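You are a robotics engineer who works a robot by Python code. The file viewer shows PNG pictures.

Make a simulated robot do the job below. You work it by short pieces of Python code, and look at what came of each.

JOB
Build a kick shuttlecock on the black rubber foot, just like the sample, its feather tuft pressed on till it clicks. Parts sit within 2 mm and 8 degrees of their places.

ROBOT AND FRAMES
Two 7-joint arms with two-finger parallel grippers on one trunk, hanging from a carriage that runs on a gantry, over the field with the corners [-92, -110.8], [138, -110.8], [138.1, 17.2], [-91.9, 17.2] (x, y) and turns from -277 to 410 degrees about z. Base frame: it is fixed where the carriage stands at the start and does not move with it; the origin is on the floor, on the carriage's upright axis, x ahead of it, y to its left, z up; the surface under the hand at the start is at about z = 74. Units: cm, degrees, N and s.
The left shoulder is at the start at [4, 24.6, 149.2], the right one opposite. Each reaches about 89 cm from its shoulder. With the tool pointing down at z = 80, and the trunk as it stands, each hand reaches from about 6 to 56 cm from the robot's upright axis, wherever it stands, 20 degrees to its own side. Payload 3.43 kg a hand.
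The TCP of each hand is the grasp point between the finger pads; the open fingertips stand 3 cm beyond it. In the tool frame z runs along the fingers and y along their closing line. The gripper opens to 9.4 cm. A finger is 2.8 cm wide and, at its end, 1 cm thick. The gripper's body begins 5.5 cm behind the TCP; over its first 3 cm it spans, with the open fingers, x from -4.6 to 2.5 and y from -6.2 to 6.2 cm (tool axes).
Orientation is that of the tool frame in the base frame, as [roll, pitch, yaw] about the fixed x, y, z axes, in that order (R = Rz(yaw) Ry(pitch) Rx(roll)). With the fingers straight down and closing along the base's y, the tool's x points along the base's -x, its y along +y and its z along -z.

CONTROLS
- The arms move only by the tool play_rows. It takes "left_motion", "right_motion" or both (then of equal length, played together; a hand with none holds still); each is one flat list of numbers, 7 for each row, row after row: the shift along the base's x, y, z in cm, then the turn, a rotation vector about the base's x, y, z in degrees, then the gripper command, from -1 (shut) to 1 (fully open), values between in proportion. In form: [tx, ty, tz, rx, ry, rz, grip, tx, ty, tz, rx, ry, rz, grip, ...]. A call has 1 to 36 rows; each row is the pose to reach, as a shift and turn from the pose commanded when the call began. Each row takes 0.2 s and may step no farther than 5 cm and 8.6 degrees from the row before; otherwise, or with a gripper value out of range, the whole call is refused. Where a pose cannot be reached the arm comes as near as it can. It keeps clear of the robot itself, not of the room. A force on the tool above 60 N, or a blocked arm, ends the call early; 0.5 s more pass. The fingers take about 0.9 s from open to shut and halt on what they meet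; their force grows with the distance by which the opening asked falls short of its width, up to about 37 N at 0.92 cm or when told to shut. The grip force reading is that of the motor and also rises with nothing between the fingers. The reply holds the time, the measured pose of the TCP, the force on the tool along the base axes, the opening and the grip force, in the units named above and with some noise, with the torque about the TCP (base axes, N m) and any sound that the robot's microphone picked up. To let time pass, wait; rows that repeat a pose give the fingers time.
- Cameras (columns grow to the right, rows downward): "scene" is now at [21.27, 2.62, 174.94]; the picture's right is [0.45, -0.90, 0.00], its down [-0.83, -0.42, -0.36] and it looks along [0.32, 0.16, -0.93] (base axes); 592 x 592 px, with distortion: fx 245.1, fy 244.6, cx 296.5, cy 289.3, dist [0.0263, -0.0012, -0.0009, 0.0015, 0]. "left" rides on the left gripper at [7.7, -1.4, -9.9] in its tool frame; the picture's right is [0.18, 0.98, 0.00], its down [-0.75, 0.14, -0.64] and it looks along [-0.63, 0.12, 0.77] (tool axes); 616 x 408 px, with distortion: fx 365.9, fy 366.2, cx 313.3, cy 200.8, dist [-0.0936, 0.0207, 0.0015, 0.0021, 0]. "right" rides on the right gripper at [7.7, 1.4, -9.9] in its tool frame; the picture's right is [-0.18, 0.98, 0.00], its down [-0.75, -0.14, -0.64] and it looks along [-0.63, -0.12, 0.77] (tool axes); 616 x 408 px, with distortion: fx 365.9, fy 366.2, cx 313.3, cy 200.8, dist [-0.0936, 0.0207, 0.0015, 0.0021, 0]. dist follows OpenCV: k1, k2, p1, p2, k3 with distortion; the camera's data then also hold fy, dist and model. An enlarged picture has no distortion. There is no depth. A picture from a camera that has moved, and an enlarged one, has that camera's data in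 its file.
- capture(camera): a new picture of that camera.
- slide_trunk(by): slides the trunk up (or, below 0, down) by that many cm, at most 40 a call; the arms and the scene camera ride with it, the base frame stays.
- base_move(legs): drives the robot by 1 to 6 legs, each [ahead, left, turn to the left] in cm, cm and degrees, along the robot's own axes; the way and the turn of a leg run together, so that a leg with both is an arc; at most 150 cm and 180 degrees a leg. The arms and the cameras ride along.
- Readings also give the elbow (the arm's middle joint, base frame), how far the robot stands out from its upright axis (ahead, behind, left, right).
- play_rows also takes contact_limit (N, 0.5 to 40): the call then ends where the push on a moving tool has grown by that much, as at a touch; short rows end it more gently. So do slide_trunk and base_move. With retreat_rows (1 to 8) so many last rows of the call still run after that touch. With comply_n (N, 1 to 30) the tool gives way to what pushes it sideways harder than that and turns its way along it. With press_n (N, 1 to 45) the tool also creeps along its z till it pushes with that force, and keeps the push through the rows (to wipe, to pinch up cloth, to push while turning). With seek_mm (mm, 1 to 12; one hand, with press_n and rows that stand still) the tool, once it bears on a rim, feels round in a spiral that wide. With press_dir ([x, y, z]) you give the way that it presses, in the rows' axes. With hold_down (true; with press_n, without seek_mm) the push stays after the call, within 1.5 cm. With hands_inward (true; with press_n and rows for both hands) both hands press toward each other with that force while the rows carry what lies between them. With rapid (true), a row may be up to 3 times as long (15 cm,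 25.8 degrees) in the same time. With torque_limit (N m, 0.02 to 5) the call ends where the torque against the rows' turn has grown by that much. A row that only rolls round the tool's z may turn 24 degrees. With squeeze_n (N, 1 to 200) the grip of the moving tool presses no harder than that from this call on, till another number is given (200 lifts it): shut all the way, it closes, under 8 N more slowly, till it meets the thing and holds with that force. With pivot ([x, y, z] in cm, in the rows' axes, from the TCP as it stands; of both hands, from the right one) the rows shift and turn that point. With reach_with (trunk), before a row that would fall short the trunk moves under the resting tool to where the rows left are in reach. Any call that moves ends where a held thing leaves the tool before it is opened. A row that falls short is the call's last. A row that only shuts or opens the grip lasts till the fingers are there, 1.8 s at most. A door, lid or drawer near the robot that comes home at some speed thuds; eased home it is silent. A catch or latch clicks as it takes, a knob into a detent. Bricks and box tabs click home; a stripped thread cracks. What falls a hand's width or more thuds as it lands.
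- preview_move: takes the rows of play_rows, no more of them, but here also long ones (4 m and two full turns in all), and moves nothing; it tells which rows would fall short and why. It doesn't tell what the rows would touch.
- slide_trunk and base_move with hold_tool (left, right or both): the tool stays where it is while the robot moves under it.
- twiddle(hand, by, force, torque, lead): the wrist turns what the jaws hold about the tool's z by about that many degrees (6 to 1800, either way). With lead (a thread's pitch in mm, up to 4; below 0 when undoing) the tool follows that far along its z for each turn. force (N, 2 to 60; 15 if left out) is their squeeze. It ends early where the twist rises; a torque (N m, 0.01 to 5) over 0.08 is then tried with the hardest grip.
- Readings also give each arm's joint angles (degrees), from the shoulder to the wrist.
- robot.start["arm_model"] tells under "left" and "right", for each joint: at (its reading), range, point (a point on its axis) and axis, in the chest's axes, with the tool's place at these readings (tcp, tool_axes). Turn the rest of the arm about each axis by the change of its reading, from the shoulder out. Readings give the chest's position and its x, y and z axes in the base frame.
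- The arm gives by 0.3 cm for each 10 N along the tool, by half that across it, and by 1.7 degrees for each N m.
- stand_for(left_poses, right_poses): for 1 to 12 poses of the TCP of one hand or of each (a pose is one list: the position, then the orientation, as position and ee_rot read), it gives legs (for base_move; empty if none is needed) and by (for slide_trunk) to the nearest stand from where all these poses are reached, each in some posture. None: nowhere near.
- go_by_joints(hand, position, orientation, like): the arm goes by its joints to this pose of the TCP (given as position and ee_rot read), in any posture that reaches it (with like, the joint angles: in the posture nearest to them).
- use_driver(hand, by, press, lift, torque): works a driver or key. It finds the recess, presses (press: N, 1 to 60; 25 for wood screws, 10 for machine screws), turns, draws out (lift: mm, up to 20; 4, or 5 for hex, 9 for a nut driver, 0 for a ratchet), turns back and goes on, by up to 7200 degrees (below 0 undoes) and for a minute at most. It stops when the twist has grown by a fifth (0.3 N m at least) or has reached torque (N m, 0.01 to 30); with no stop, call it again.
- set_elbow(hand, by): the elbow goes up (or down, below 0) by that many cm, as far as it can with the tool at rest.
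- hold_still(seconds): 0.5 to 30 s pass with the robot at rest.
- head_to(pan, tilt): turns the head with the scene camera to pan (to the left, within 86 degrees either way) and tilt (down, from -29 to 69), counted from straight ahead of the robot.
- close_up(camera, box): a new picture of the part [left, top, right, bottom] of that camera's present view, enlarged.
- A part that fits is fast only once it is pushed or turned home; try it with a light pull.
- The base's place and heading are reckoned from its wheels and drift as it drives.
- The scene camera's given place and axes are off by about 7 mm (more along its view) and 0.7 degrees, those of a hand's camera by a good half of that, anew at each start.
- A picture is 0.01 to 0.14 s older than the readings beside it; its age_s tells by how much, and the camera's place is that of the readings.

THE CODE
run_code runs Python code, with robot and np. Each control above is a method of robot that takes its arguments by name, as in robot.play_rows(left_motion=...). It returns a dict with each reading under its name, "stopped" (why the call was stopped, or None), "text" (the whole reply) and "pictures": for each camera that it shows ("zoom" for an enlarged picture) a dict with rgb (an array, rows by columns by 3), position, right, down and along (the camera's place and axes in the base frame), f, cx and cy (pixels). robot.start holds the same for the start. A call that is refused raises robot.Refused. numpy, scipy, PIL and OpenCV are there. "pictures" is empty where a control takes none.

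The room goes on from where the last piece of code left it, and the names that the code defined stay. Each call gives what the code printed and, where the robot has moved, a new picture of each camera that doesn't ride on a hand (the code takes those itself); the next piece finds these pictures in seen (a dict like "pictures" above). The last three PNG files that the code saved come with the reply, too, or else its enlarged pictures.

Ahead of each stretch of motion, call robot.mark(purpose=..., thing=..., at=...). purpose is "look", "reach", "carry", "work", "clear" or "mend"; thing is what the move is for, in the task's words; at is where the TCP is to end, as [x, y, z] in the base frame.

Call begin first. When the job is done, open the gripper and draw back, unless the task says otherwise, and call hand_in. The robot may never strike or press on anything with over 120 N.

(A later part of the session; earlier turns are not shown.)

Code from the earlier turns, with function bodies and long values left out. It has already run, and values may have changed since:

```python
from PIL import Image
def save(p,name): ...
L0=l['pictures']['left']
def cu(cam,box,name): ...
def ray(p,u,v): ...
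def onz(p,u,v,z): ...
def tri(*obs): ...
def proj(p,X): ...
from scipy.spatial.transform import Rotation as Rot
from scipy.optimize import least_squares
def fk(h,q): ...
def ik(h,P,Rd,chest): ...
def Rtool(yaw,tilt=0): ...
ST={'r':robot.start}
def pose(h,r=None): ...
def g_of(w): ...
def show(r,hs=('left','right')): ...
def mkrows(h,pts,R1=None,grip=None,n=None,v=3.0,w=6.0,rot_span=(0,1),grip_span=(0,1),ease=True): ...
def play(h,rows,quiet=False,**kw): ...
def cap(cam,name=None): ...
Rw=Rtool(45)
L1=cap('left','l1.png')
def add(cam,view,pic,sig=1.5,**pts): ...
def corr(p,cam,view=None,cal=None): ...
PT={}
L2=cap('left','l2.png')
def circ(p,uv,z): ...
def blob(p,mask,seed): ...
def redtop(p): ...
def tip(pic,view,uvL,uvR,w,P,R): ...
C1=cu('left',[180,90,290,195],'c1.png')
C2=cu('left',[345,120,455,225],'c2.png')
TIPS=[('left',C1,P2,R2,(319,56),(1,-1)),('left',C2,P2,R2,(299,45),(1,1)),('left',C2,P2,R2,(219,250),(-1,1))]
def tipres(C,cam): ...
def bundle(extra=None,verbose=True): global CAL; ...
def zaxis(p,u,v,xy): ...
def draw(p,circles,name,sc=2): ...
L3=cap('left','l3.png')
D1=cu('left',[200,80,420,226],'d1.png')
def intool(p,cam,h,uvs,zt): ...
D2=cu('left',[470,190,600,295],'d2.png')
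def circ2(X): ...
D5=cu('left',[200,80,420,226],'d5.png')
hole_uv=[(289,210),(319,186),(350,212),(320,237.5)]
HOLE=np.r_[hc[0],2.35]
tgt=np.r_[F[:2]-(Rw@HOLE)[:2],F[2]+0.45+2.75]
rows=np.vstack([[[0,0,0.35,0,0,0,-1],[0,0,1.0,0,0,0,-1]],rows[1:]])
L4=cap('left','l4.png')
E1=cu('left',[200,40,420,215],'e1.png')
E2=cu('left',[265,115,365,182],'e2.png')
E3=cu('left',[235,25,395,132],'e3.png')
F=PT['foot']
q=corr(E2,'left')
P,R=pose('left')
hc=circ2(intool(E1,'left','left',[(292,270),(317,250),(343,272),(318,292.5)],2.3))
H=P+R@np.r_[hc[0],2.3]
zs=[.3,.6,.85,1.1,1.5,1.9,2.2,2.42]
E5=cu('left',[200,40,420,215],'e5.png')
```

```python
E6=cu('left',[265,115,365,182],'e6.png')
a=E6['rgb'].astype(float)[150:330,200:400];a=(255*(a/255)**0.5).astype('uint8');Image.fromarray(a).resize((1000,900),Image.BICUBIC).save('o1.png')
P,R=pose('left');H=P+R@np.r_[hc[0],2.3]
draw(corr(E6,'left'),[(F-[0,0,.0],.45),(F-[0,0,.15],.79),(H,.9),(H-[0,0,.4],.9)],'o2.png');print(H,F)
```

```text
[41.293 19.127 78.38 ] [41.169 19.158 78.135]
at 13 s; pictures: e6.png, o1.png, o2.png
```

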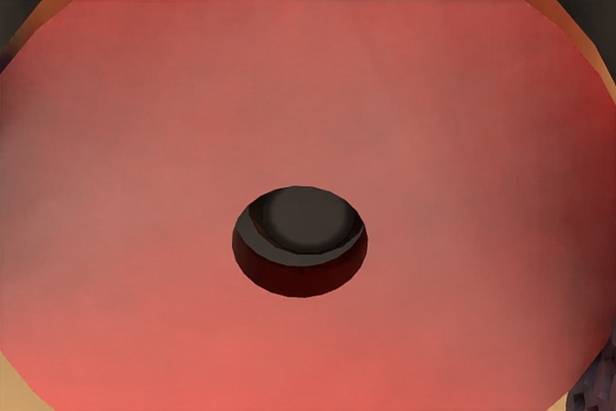

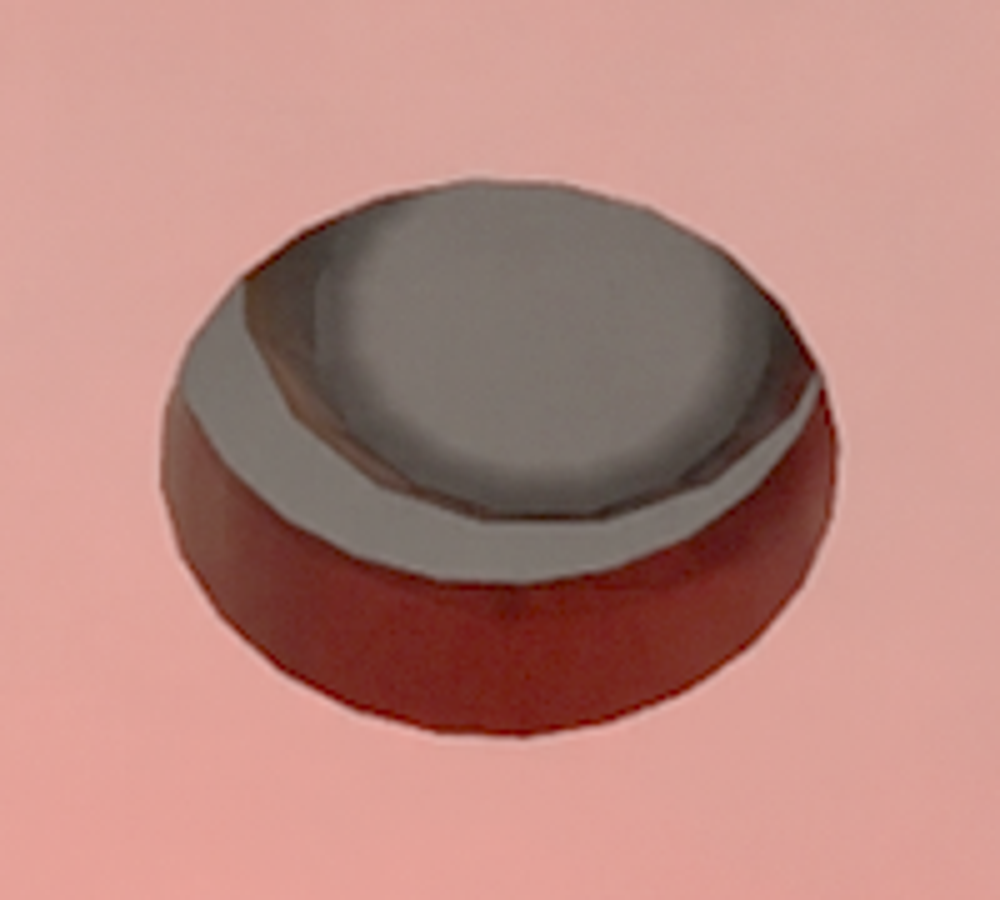

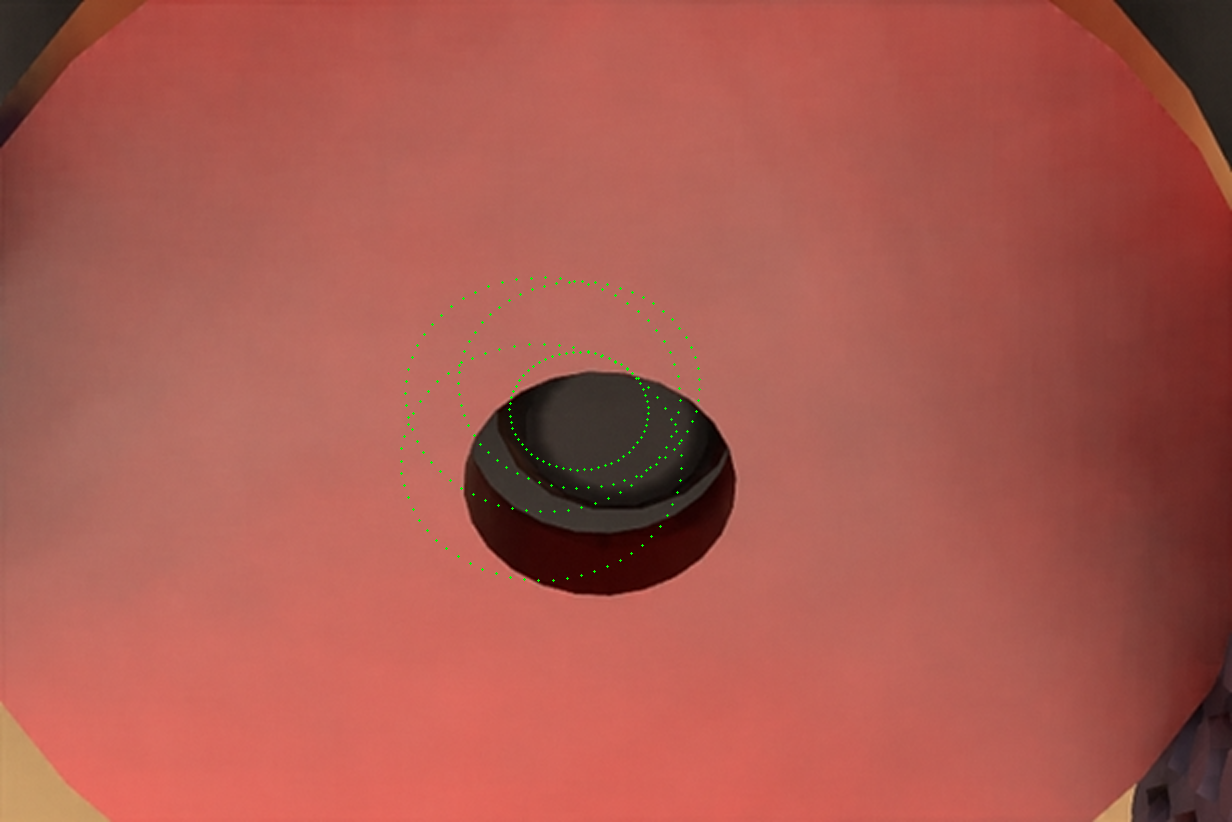

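```python
zs=[0,.2,.45,.8,1.2,1.5,1.68]
r=play('left',[[-0.07,-0.02,-z,0,0,0,-1] for z in zs],contact_limit=6)
E7=cu('left',[200,40,420,215],'e7.png');print(E7['position'])
```

```text
t 13.8 stopped: stopped in row 4 (left hand): the force on the tool changed by as much as was asked; the commanded pose now lies on the row's line, as far along as the tool got
left [41.3, 19.29, 80.63] [-179.8, 0.4, -135.0] F [-0.4, -0.4, 0.0] T [-0.03, 0.02, 0.03] w 4.28 gf 16.3
  > left joints allow a turn about the tool's z of: [290.0, -180.0]
  > stopped in row 4 (left hand): the force on the tool changed by as much as was asked; the commanded pose now lies on the row's line, as far along as the tool got
[36.82 12.78 90.43]
at 14 s; pictures: scene, e7.png
```

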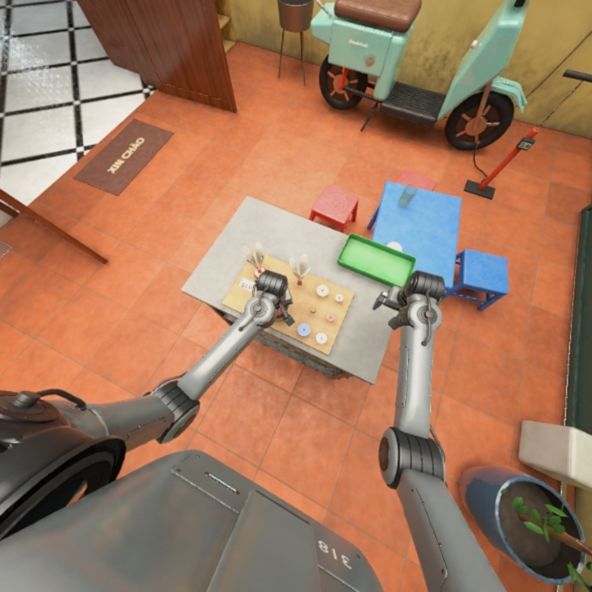

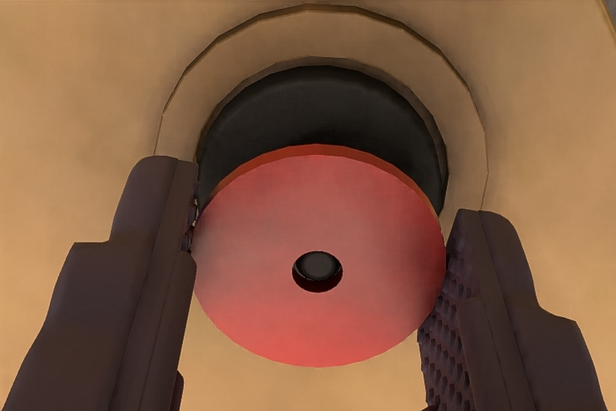

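```python
E8=cu('left',[265,115,365,182],'e8.png')
a=E8['rgb'].astype(float)[150:330,200:400];a=(255*(a/255)**0.5).astype('uint8');Image.fromarray(a).resize((1000,900),Image.BICUBIC).save('o1.png')
def gam(p,box,sc,name,g=0.55):
    a=p['rgb'].astype(float)[box[1]:box[3],box[0]:box[2]];a=(255*(a/255)**g).astype('uint8');im=Image.fromarray(a);im=im.resize((im.width*sc,im.height*sc),Image.BICUBIC)
    if name: im.save(name)
    return im
ims=[gam(p,(140,0,500,260),2,None) for p in (E1,E5,E7)]
W=Image.new('RGB',(720,1560));[W.paste(im,(0,520*i)) for i,im in enumerate(ims)];W.save('o2.png')
print(E8['position'],E8['along'],E6['position'],E6['along'],E1['position'],E1['along'])
```

```text
[36.82 12.78 90.43] [ 0.365  0.532 -0.764] [36.82 12.78 90.48] [ 0.365  0.532 -0.764] [36.8  12.7  91.21] [ 0.367  0.531 -0.763]
at 14 s; pictures: e8.png, o1.png, o2.png
```

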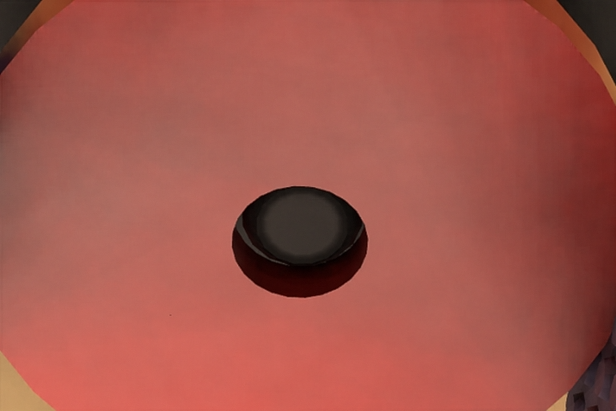

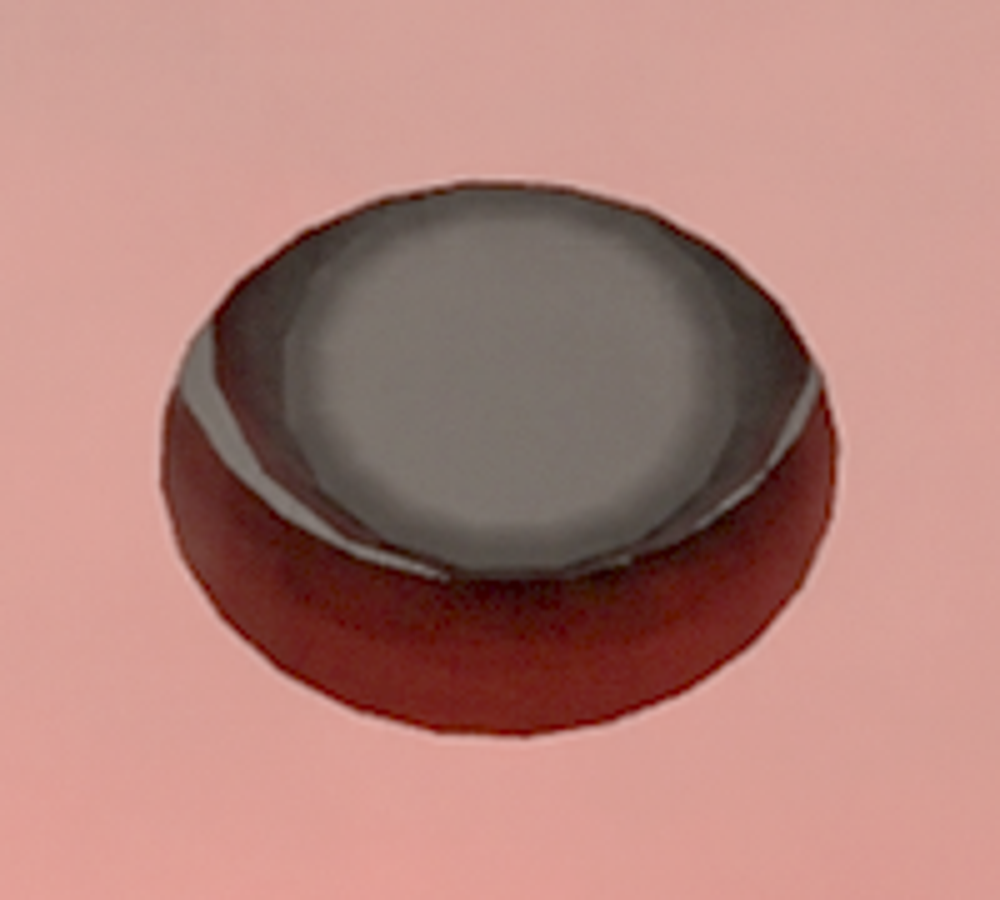

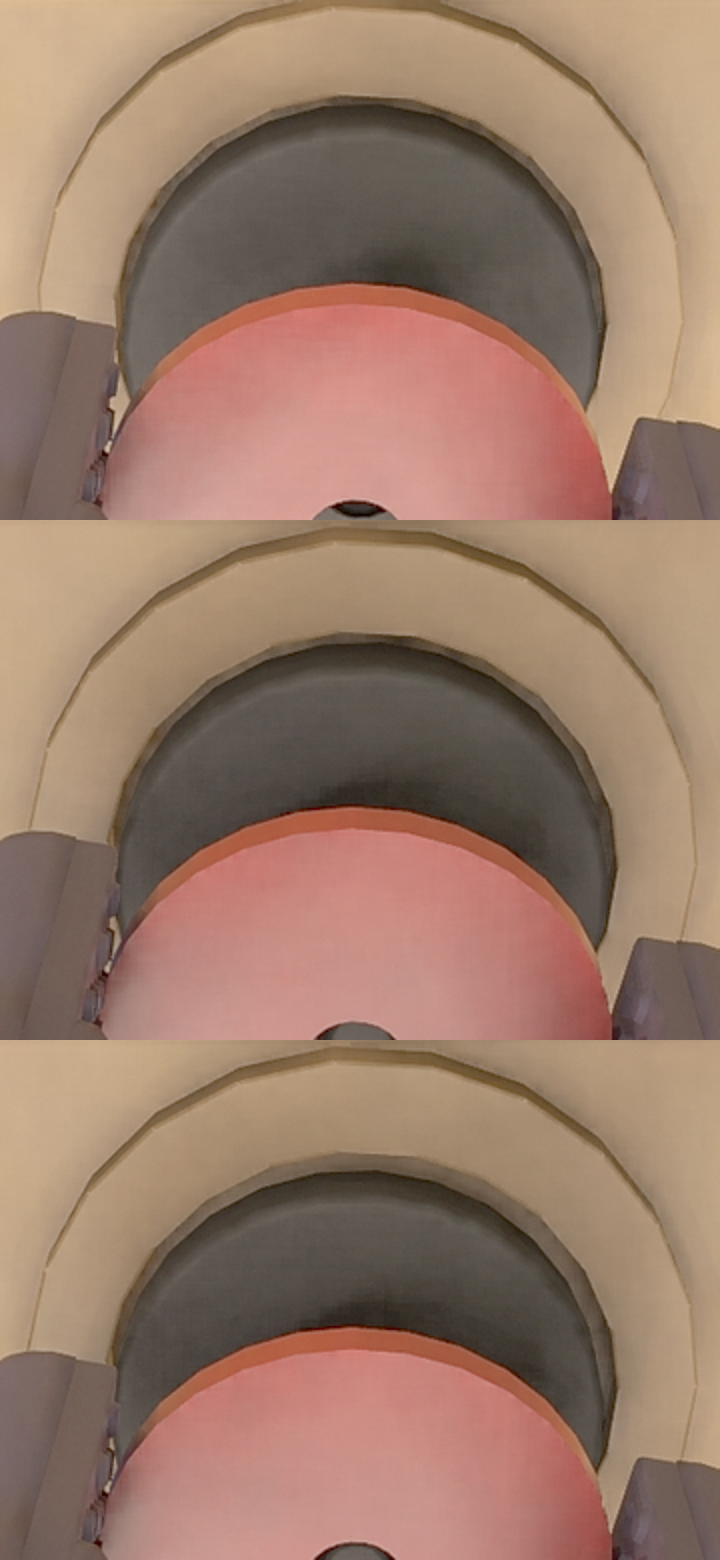

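```python
zs=[0.03,.2,.45,.8,1.2,1.5,1.64]
r=play('left',[[-0.045,-0.066,-z,0,0,0,-1] for z in zs],contact_limit=9)
E7=cu('left',[200,40,420,215],'e7.png');print(E7['position'])
```

```text
t 15.6 stopped: None
left [41.12, 19.12, 78.87] [-179.8, 0.4, -135.0] F [0.3, 0.0, 0.0] T [-0.01, -0.02, 0.02] w 4.28 gf 17.4
  > left joints allow a turn about the tool's z of: [300.0, -190.0]
[36.73 12.51 88.69]
at 16 s; pictures: scene, e7.png
```

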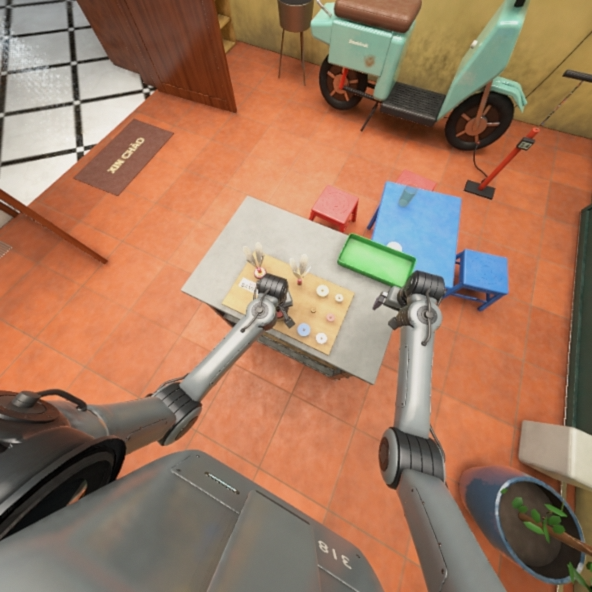

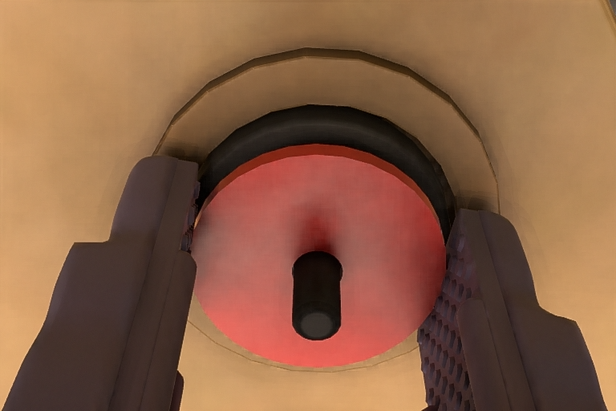

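```python
SEAT_RED=E7
robot.mark(purpose='clear',thing='large red disc',at=[41.15,19.15,81.5])
r=play('left',[[0,0,0,0,0,0,g_of(5.5)],[0,0,0.8,0,0,0,g_of(5.5)],[0,0,2.6,0,0,0,g_of(5.5)]])
L5=cap('left','l5.png');G1=cu('left',[235,30,395,180],'g1.png');G2=cu('left',[20,150,170,280],'g2.png');print(G1['position'])
```

```text
t 16.8 stopped: None
left [41.19, 19.23, 81.51] [-180.0, 0.4, -135.1] F [0.1, -0.1, -0.2] T [0.0, 0.01, -0.01] w 5.52 gf 0.0
  > left joints allow a turn about the tool's z of: [280.0, -180.0]
[36.85 12.66 91.3 ]
at 17 s; pictures: scene, l5.png, g1.png, g2.png
```

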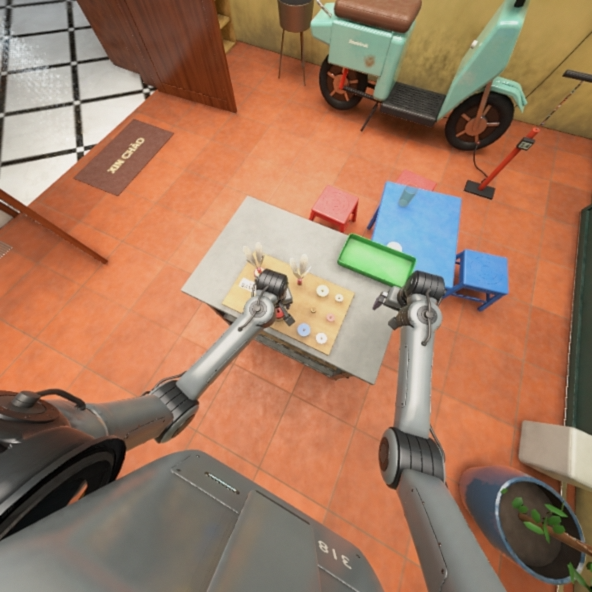

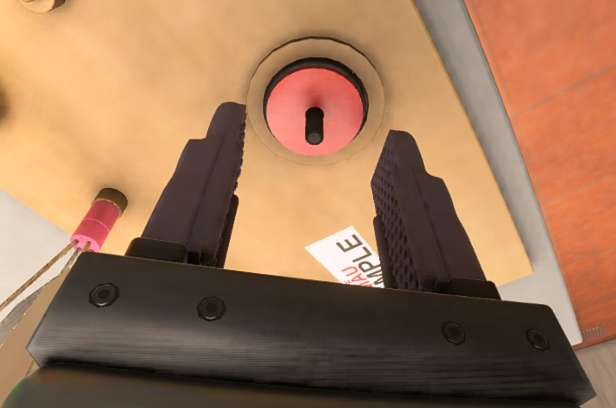

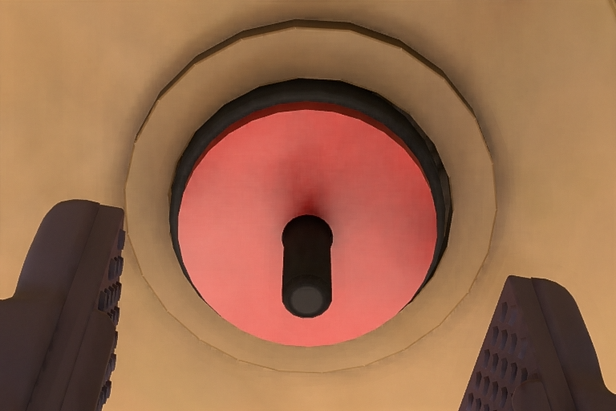

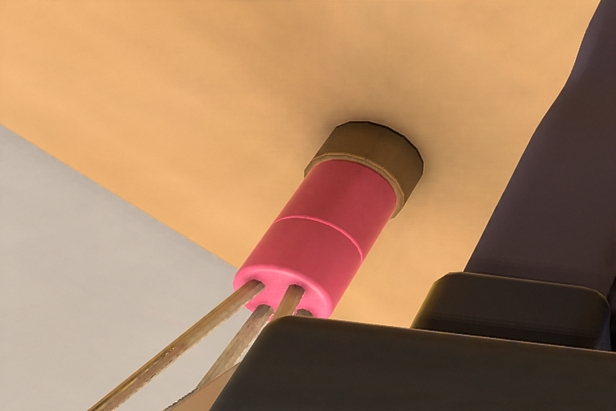

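```python
Wp=PT['white']
robot.mark(purpose='reach',thing='white disc',at=[float(Wp[0]),float(Wp[1]),78.7])
r=play('left',mkrows('left',[[41.0,17.5,82.1],[Wp[0],Wp[1]+1.5,82.1],[Wp[0],Wp[1],80.6]],None,g_of(5.4),n=9))
L6=cap('left','l6.png');H1=cu('left',[235,60,395,180],'h1.png');print(H1['position'])
```

```text
t 19.5 stopped: None
left [39.17, 1.56, 80.78] [179.8, 0.0, -135.0] F [-0.4, -0.3, -1.0] T [0.02, -0.03, -0.03] w 5.39 gf 0.0
  > left joints allow a turn about the tool's z of: [320.0, -120.0]
[34.92 -5.01 90.49]
at 20 s; pictures: scene, l6.png, h1.png
```

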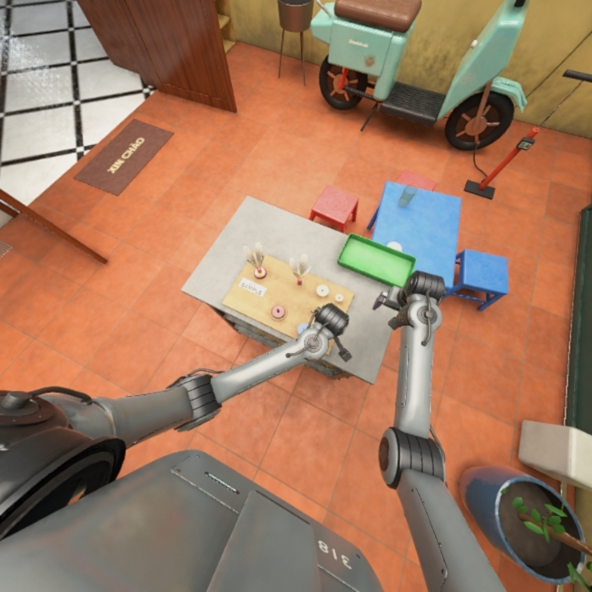

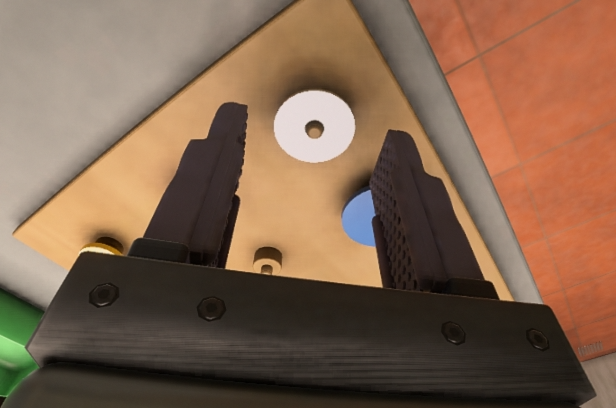

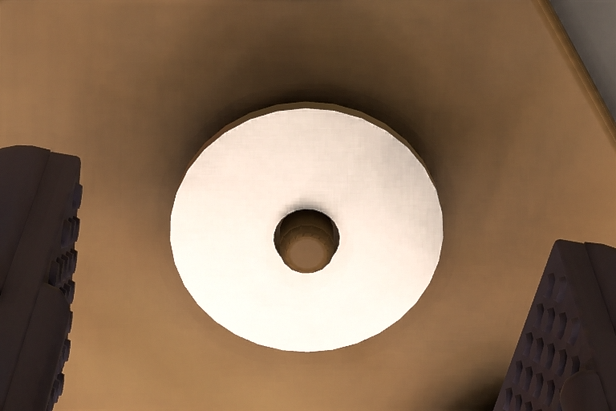

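```python
def Rr(e): return Rot.from_euler('xyz',e,degrees=True).as_matrix()
pairs=[([38.22,26.39,99.9],[-180,0,180],L0),([46.35,8.44,99.89],[179.9,-.1,-134.9],L1),([46.21,8.38,85.01],[180,-.1,-135],L2),([47.2,8.26,78.54],[179.9,0,-135.1],L3),([47.04,8.23,78.55],[-179.9,.3,-135],D5),([41.18,19.35,81.45],[-179.9,.2,-135.1],L4),([41.3,19.29,80.68],[-179.9,.2,-135.1],E5),([41.3,19.29,80.63],[-179.8,.4,-135],E8),([41.12,19.12,78.87],[-179.8,.4,-135],E7),([41.19,19.23,81.51],[-180,.4,-135.1],L5),([39.17,1.56,80.78],[179.8,0,-135],L6)]
def camM(p):
    M=np.stack([p['right'],p['down'],p['along']],1).astype(float);U,_,Vt=np.linalg.svd(M);return U@Vt
Ms=Rot.from_matrix([Rr(e).T@camM(p) for _,e,p in pairs]);Mct=Ms.mean().as_matrix()
print((Ms*Ms.mean().inv()).as_rotvec(degrees=True).std(0))
offs=np.array([(camM(p)@Mct.T).T@(p['position']-np.array(P)) for P,e,p in pairs]);print(offs.mean(0),offs.std(0));print(Mct.T)
CT={'left':(offs.mean(0),Mct)}
def tcp_of(p,cam):
    t,M=CT[cam];R=camM(p)@M.T;return p['position']-R@t,R
def intool(p,cam,uvs,zt):
    P,R=tcp_of(p,cam);q=corr(p,cam);out=[]
    for u,v in uvs:
        o,d=ray(q,u,v);o=R.T@(o-P);d=R.T@d;out.append(o+d*(zt-o[2])/d[2])
    return np.array(out)
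print('tips',intool(C1,'left',[(319,56)],3),intool(C2,'left',[(299,45),(219,250)],3))
TIPS[:]=[(c,p,*tcp_of(p,c),uv,s) for c,p,_,_,uv,s in TIPS]
add('left','L6',H1,2,white=(306,252))
add('left','L6',L6,1,cFR=(12,234))
add('left','L5',G2,4,tuft=(283,297))
add('left','L5',L5,1,cNL=(533,275))
bundle()
print('tips',intool(C1,'left',[(319,56)],3),intool(C2,'left',[(299,45),(219,250)],3))
a=H1['rgb'].astype(int);o,h=blob(H1,(a[...,2]>165),(230,230))
P,R=tcp_of(H1,'left');print(P)
for z in (75.9,76.0,76.1,76.2): print(z,circ2(intool(H1,'left',o[::3],P[2]-z)),circ2(intool(H1,'left',h,P[2]-z)),circ(corr(H1,'left','L6'),o[::3],z)[0])
a=D1['rgb'].astype(int);o1,h1=blob(D1,(a[...,0]>165)&(a[...,0]-a[...,1]>50)&(a[...,1]-a[...,2]<18)&(a[...,1]>45),(250,200))
for zt in (2.2,2.3,2.4): print(zt,circ2(intool(D1,'left',o1[::3],zt)),tcp_of(D1,'left')[0])
```

```text
[0.095 0.072 0.05 ]
[ 7.696 -1.575 -9.818] [0.04  0.064 0.048]
[[ 0.184  0.983 -0.001]
 [-0.754  0.14  -0.642]
 [-0.631  0.119  0.767]]
tips [[ 1.356 -3.214  3.   ]] [[ 1.341  3.137  3.   ]
 [-1.362  3.121  3.   ]]
cost 44.93825570979346 n 73
blue [39.181  8.213 76.57 ] [0.064 0.073 0.125]
byel [55.109  8.179 76.567] [0.07  0.073 0.127]
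cFL [60.025 39.093 74.941] [0.125 0.117 0.146]
cFR [59.961 -2.75  74.943] [0.103 0.084 0.143]
cNL [35.324 38.999 74.948] [0.094 0.13  0.144]
cNR [35.326 -2.779 74.943] [0.106 0.112 0.147]
foot [41.19  19.179 78.129] [0.061 0.062 0.112]
red [47.147  8.199 76.568] [0.058 0.067 0.123]
samp [51.805 32.208 79.413] [0.213 0.116 0.349]
sred [47.073  1.707 76.56 ] [0.066 0.071 0.127]
tuft [54.679 17.206 78.69 ] [0.07  0.076 0.139]
white [39.186  1.668 76.579] [0.076 0.088 0.164]
yel [55.097  1.714 76.577] [0.07  0.072 0.126]
left [ 0.153 -0.156 -0.016 -0.655 -0.176 -0.105]
scene [ 0.089 -0.213  0.864  0.369  0.421  0.612]
[]
tips [[ 1.348 -3.188  3.   ]] [[ 1.332  3.155  3.   ]
 [-1.367  3.138  3.   ]]
[39.226  1.595 80.696]
75.9 (array([-0.203,  0.058]), np.float64(3.623), np.float64(0.0054)) (array([-0.206,  0.063]), np.float64(0.968), np.float64(0.0333)) [39.3    1.827]
76.0 (array([-0.147,  0.048]), np.float64(3.598), np.float64(0.0053)) (array([-0.15 ,  0.053]), np.float64(0.961), np.float64(0.0331)) [39.268  1.78 ]
76.1 (array([-0.092,  0.038]), np.float64(3.573), np.float64(0.0053)) (array([-0.095,  0.042]), np.float64(0.954), np.float64(0.0329)) [39.237  1.733]
76.2 (array([-0.037,  0.027]), np.float64(3.548), np.float64(0.0053)) (array([-0.039,  0.032]), np.float64(0.948), np.float64(0.0326)) [39.205  1.686]
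2.2 (array([0.017, 0.05 ]), np.float64(4.353), np.float64(0.0064)) [47.211  8.228 78.514]
2.3 (array([-0.048,  0.063]), np.float64(4.39), np.float64(0.0064)) [47.211  8.228 78.514]
2.4 (array([-0.114,  0.075]), np.float64(4.426), np.float64(0.0065)) [47.211  8.228 78.514]
at 20 s; pictures: none, as the robot has not moved
```

```python
robot.mark(purpose='reach',thing='white disc',at=[39.24,1.72,78.65])
d=np.array([39.24,1.72,78.66])-P
g=g_of(5.4)
rows=[[d[0]*.6,d[1]*.6,d[2]*.35,0,0,0,g],[d[0],d[1],d[2]*.75,0,0,0,g_of(5.1)],[*d,0,0,0,g_of(4.7)],[*d,0,0,0,-1]]
r=play('left',rows,squeeze_n=18)
H2=cu('left',[235,100,395,207],'h2.png');print(tcp_of(H2,'left')[0])
```

```text
t 21.5 stopped: None
left [39.15, 1.75, 78.64] [-179.9, -0.1, -135.0] F [0.6, 0.4, 0.3] T [0.0, -0.02, 0.01] w 3.51 gf 17.7
  > left joints allow a turn about the tool's z of: [360.0, -80.0]
[39.045  1.651 78.641]
at 22 s; pictures: scene, h2.png
```

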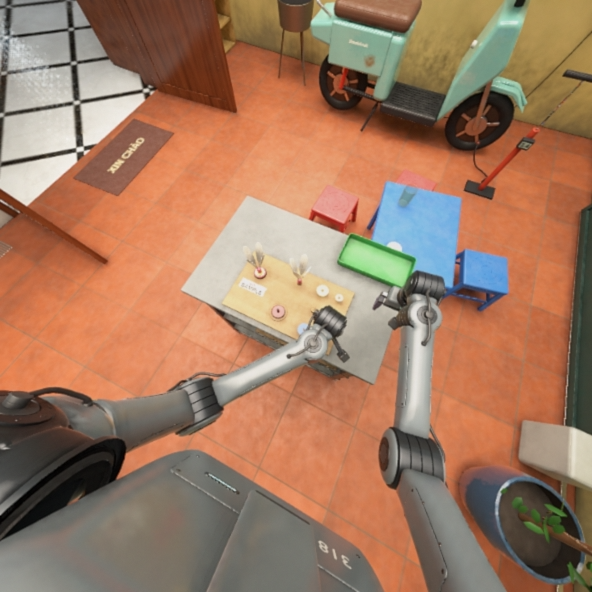

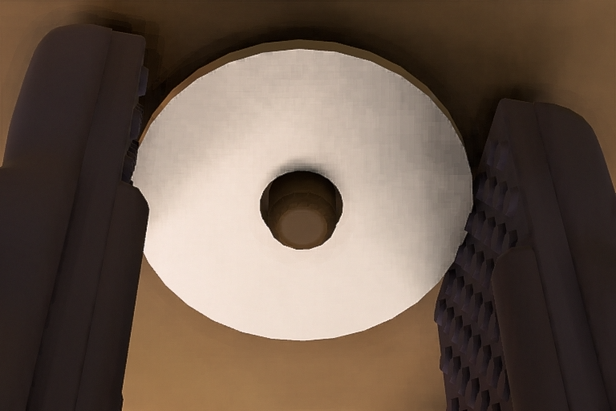

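```python
a=H2['rgb'].astype(int);o,h=blob(H2,(a[...,2]>115),(230,230));o=o[(o[:,0]>160)&(o[:,0]<450)]
for zt in (2.4,2.5,2.6): print(zt,circ2(intool(H2,'left',o[::3],zt)))
print('pin',intool(H2,'left',[(302,224)],78.64-76.57))
F2=onz(corr(G1,'left','L5'),307,300,PT['foot'][2]);print(F2)
hw=circ2(intool(H2,'left',o[::3],2.54))[0]
P=np.array([39.1,1.7,78.64]);ST['r']=dict(ST['r'],left_position=list(P))
tgt=np.r_[F2[:2]-(Rw@np.r_[hw,0])[:2],78.13+0.28+2.74];print(tgt)
robot.mark(purpose='carry',thing='white disc',at=[float(tgt[0]),float(tgt[1]),79.4])
rows=mkrows('left',[[P[0],P[1],82.0],[tgt[0],tgt[1],82.0],tgt+[0,0,.3]],n=12)
rows=np.vstack([[[0,0,0.35,0,0,0,-1],[0,0,1.0,0,0,0,-1]],rows[1:],[[*(tgt-P),0,0,0,-1]]])
r=play('left',rows)
H3=cu('left',[235,30,395,200],'h3.png');H4=cu('left',[265,115,365,182],'h4.png');print(tcp_of(H3,'left')[0])
```

```text
2.4 (array([ 0.008, -0.172]), np.float64(3.465), np.float64(0.0973))
2.5 (array([-0.056, -0.161]), np.float64(3.494), np.float64(0.0981))
2.6 (array([-0.121, -0.15 ]), np.float64(3.523), np.float64(0.0989))
pin [[ 0.05  -0.024  2.07 ]]
[41.157 19.12  78.129]
[40.988 19.173 81.15 ]
t 24.6 stopped: None
left [40.83, 19.22, 81.01] [-179.9, -0.1, -135.0] F [-0.1, -0.2, 0.7] T [0.0, -0.01, -0.01] w 3.49 gf 18.0
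  > left joints allow a turn about the tool's z of: [280.0, -180.0]
[40.92  19.179 81.042]
at 25 s; pictures: scene, h3.png, h4.png
```

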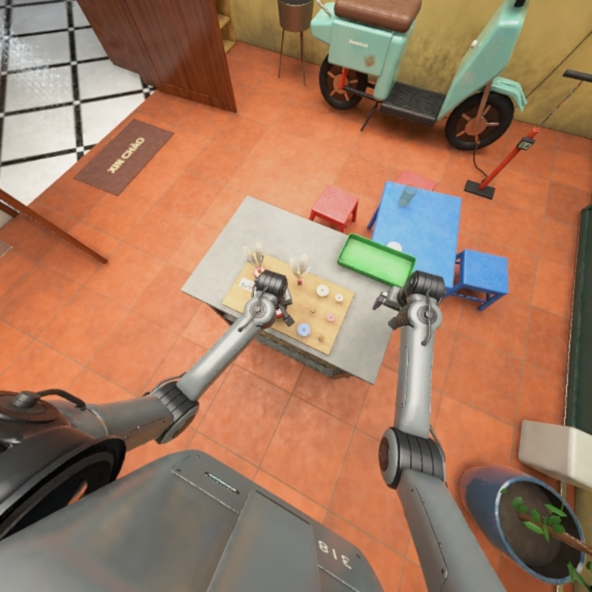

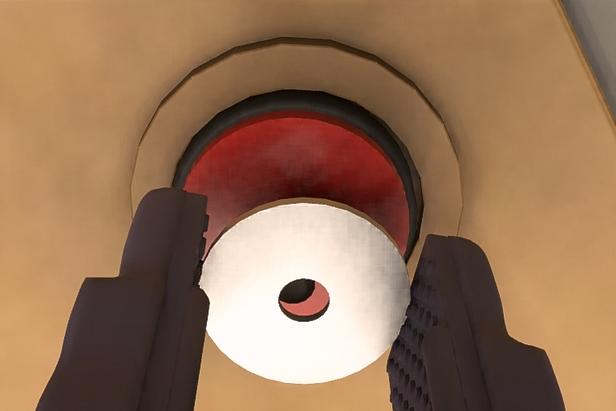

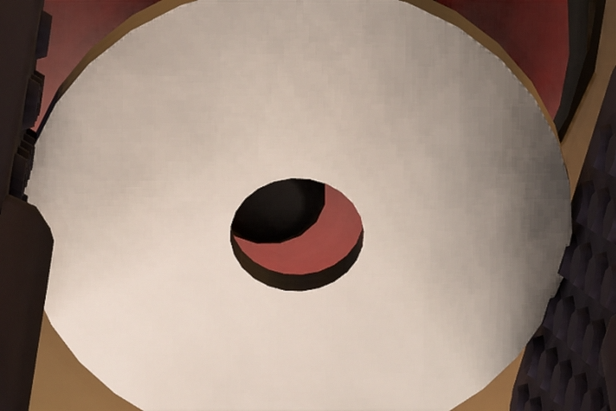

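```python
gam(H4,(200,150,400,330),5,'o1.png')
a=H4['rgb'].astype(int)
o,h=blob(H4,(a[...,2]>100)&(a[...,1]>110),(200,230))
for zt in (2.45,2.55,2.65): print('hole',zt,circ2(intool(H4,'left',h,zt)))
c=blob(H4,(a[...,0]>105)&(a[...,0]-a[...,1]>45),(320,250))[0]
arc=np.array([p for p in c if np.hypot(p[0]-268,(p[1]-192)/.85)<66 and p[0]>238 and p[1]>188]);print(len(arc))
def fitR(X,D):
    X=X[:,:2];s=least_squares(lambda c:np.linalg.norm(X-c,axis=1)-D/2,X.mean(0)+[.2,-.1]);return s.x,np.std(s.fun).round(4)
for zt in (2.9,3.0,3.1): print('peg',zt,circ2(intool(H4,'left',arc,zt)),fitR(intool(H4,'left',arc,zt),.8))
```

```text
hole 2.45 (array([ 0.014, -0.029]), np.float64(0.872), np.float64(0.0025))
hole 2.55 (array([-0.05 , -0.017]), np.float64(0.879), np.float64(0.0026))
hole 2.65 (array([-0.114, -0.006]), np.float64(0.886), np.float64(0.0026))
111
peg 2.9 (array([ 0.005, -0.23 ]), np.float64(0.781), np.float64(0.0029)) (array([ 0.013, -0.238]), np.float64(0.0033))
peg 3.0 (array([-0.057, -0.221]), np.float64(0.788), np.float64(0.0029)) (array([-0.051, -0.226]), np.float64(0.0031))
peg 3.1 (array([-0.119, -0.211]), np.float64(0.794), np.float64(0.0029)) (array([-0.116, -0.214]), np.float64(0.003))
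at 25 s; pictures: o1.png
```

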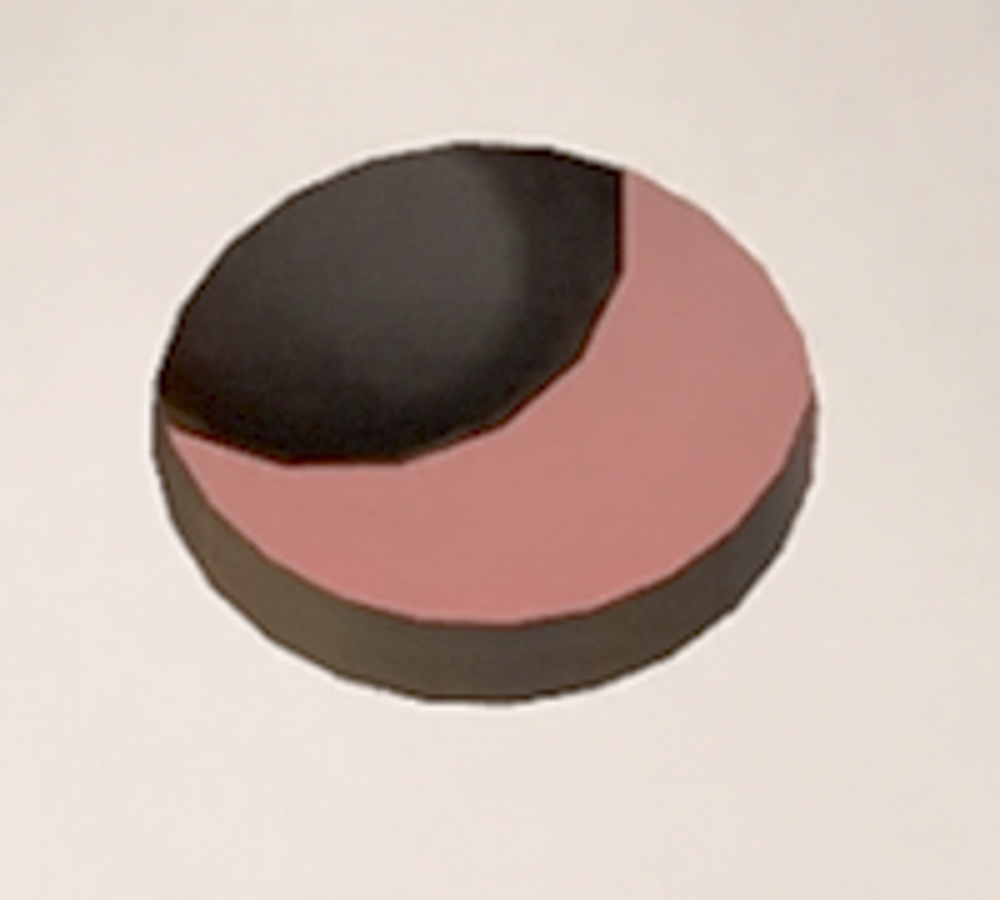

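```python
robot.mark(purpose='carry',thing='white disc',at=[41.04,19.02,79.4])
r=play('left',[[0.124,-0.166,-0.05,0,0,0,-1],[0.124,-0.166,-0.16,0,0,0,-1]])
H5=cu('left',[265,115,365,182],'h5.png');print(tcp_of(H5,'left')[0])
gam(H5,(200,150,400,330),5,'o1.png')
```

```text
t 25.3 stopped: None
left [41.13, 18.96, 80.98] [-179.9, -0.1, -135.0] F [-0.6, -0.8, -0.3] T [0.02, 0.02, 0.01] w 3.49 gf 17.5
  > left joints allow a turn about the tool's z of: [280.0, -180.0]
[41.188 18.939 80.991]
at 25 s; pictures: scene, h5.png, o1.png
```

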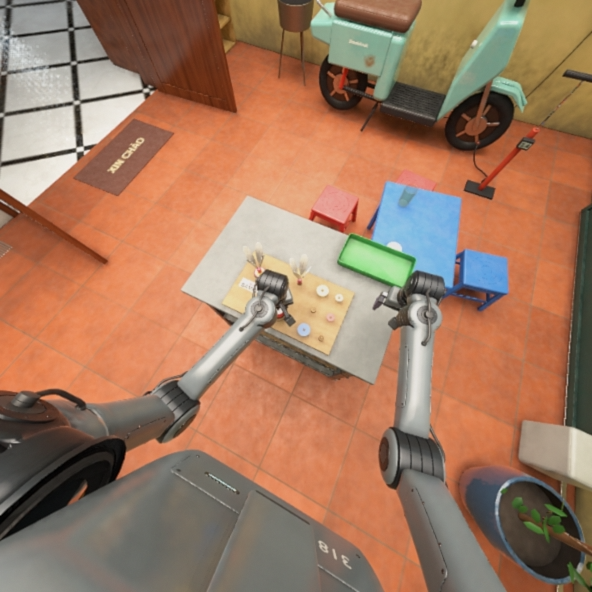

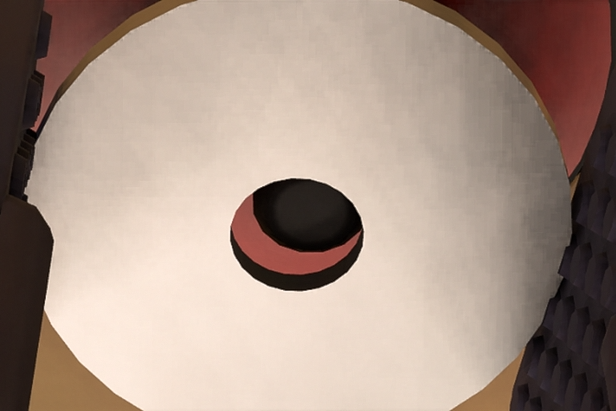

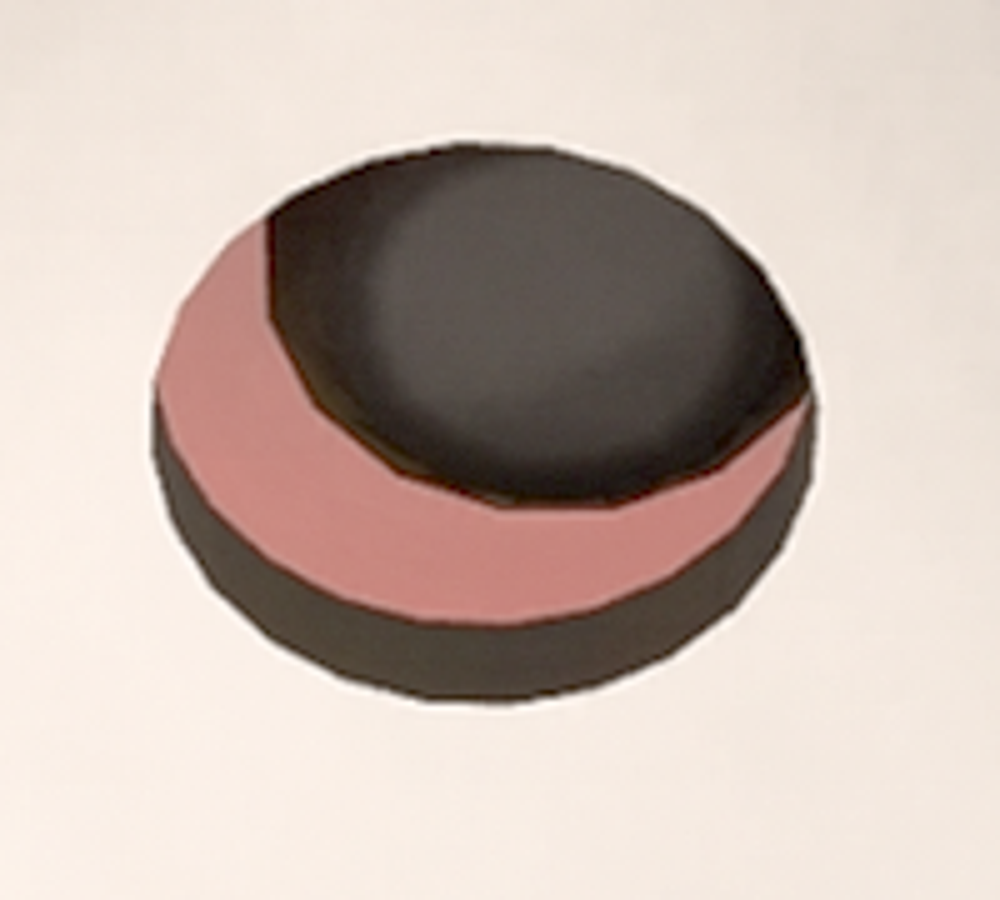

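```python
zs=[0.06,.25,.5,.85,1.2,1.42,1.55]
r=play('left',[[-0.06,0.05,-z,0,0,0,-1] for z in zs],contact_limit=9)
H6=cu('left',[235,60,395,200],'h6.png');print(tcp_of(H6,'left')[0])
```

```text
t 27.0 stopped: None
left [41.12, 19.08, 79.33] [-179.9, -0.1, -135.0] F [-0.4, -0.3, 0.0] T [0.0, 0.03, 0.01] w 3.49 gf 17.5
  > left joints allow a turn about the tool's z of: [290.0, -190.0]
[40.95  19.067 79.318]
at 27 s; pictures: scene, h6.png
```

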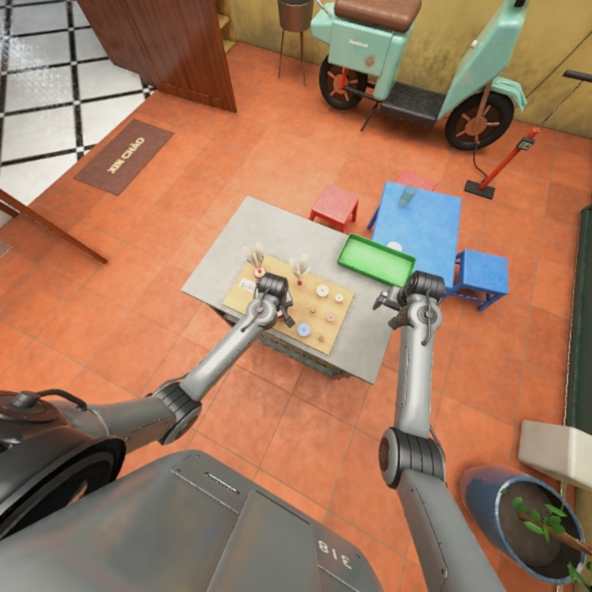

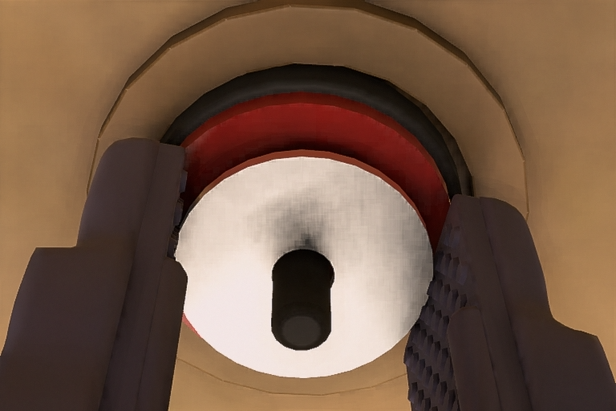

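```python
robot.mark(purpose='clear',thing='white disc',at=[41.05,19.07,81.6])
g=g_of(4.7)
r=play('left',[[0,0,0,0,0,0,g],[0,0,0.7,0,0,0,g],[0,0,2.2,0,0,0,g]])
L7=cap('left');G3=cu('left',[235,30,395,180],'g3.png');print(tcp_of(G3,'left')[0])
Y=PT['yel']
rowsY=mkrows('left',[[41.3,17.5,82.1],[44,9.5,82.1],[50,3.2,82.1],[Y[0],Y[1],81.9],[Y[0],Y[1],80.4]],None,g_of(4.6),n=12)
print(robot.preview_move(left_motion=[float(x) for x in rowsY.ravel()])['text'])
```

```text
t 28.5 stopped: None
left [41.09, 19.02, 81.66] [-179.9, -0.1, -135.0] F [-0.6, -0.4, 0.7] T [0.01, -0.02, 0.03] w 4.7 gf 0.0
  > left joints allow a turn about the tool's z of: [280.0, -170.0]
[41.031 19.057 81.779]
every row is in reach
at 29 s; pictures: scene, g3.png
```

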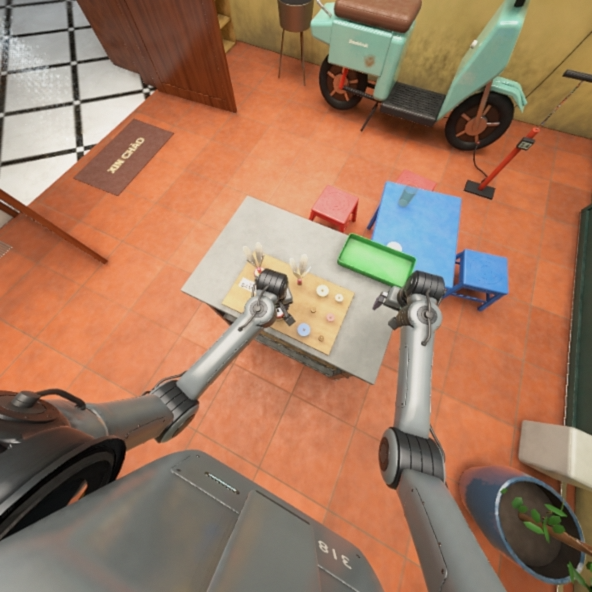

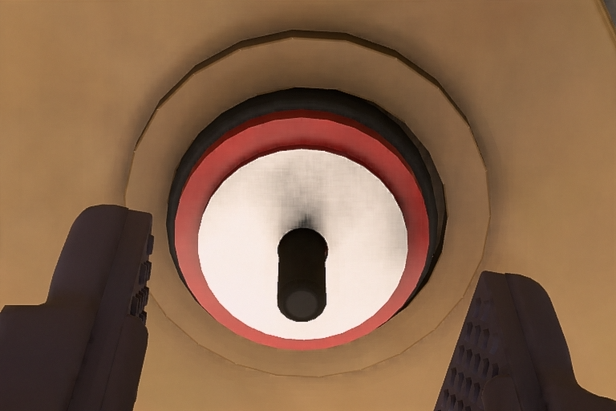

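```python
robot.mark(purpose='reach',thing='small yellow disc',at=[float(Y[0]),float(Y[1]),78.65])
r=play('left',rowsY)
L8=cap('left','l8.png');J1=cu('left',[235,75,395,182],'j1.png');P,R=tcp_of(J1,'left');print(P)
a=J1['rgb'].astype(int)
print(a[200,230],a[120,310],a[20,20])
```

```text
t 31.9 stopped: None
left [55.06, 1.7, 80.42] [180.0, 0.0, -134.9] F [-1.3, -0.1, 0.6] T [0.01, -0.03, -0.03] w 4.6 gf 0.0
  > left joints allow a turn about the tool's z of: [360.0, 0.0]
[55.158  1.56  80.366]
[221 176  91] [212 162  71] [166 127  86]
at 32 s; pictures: scene, l8.png, j1.png
```

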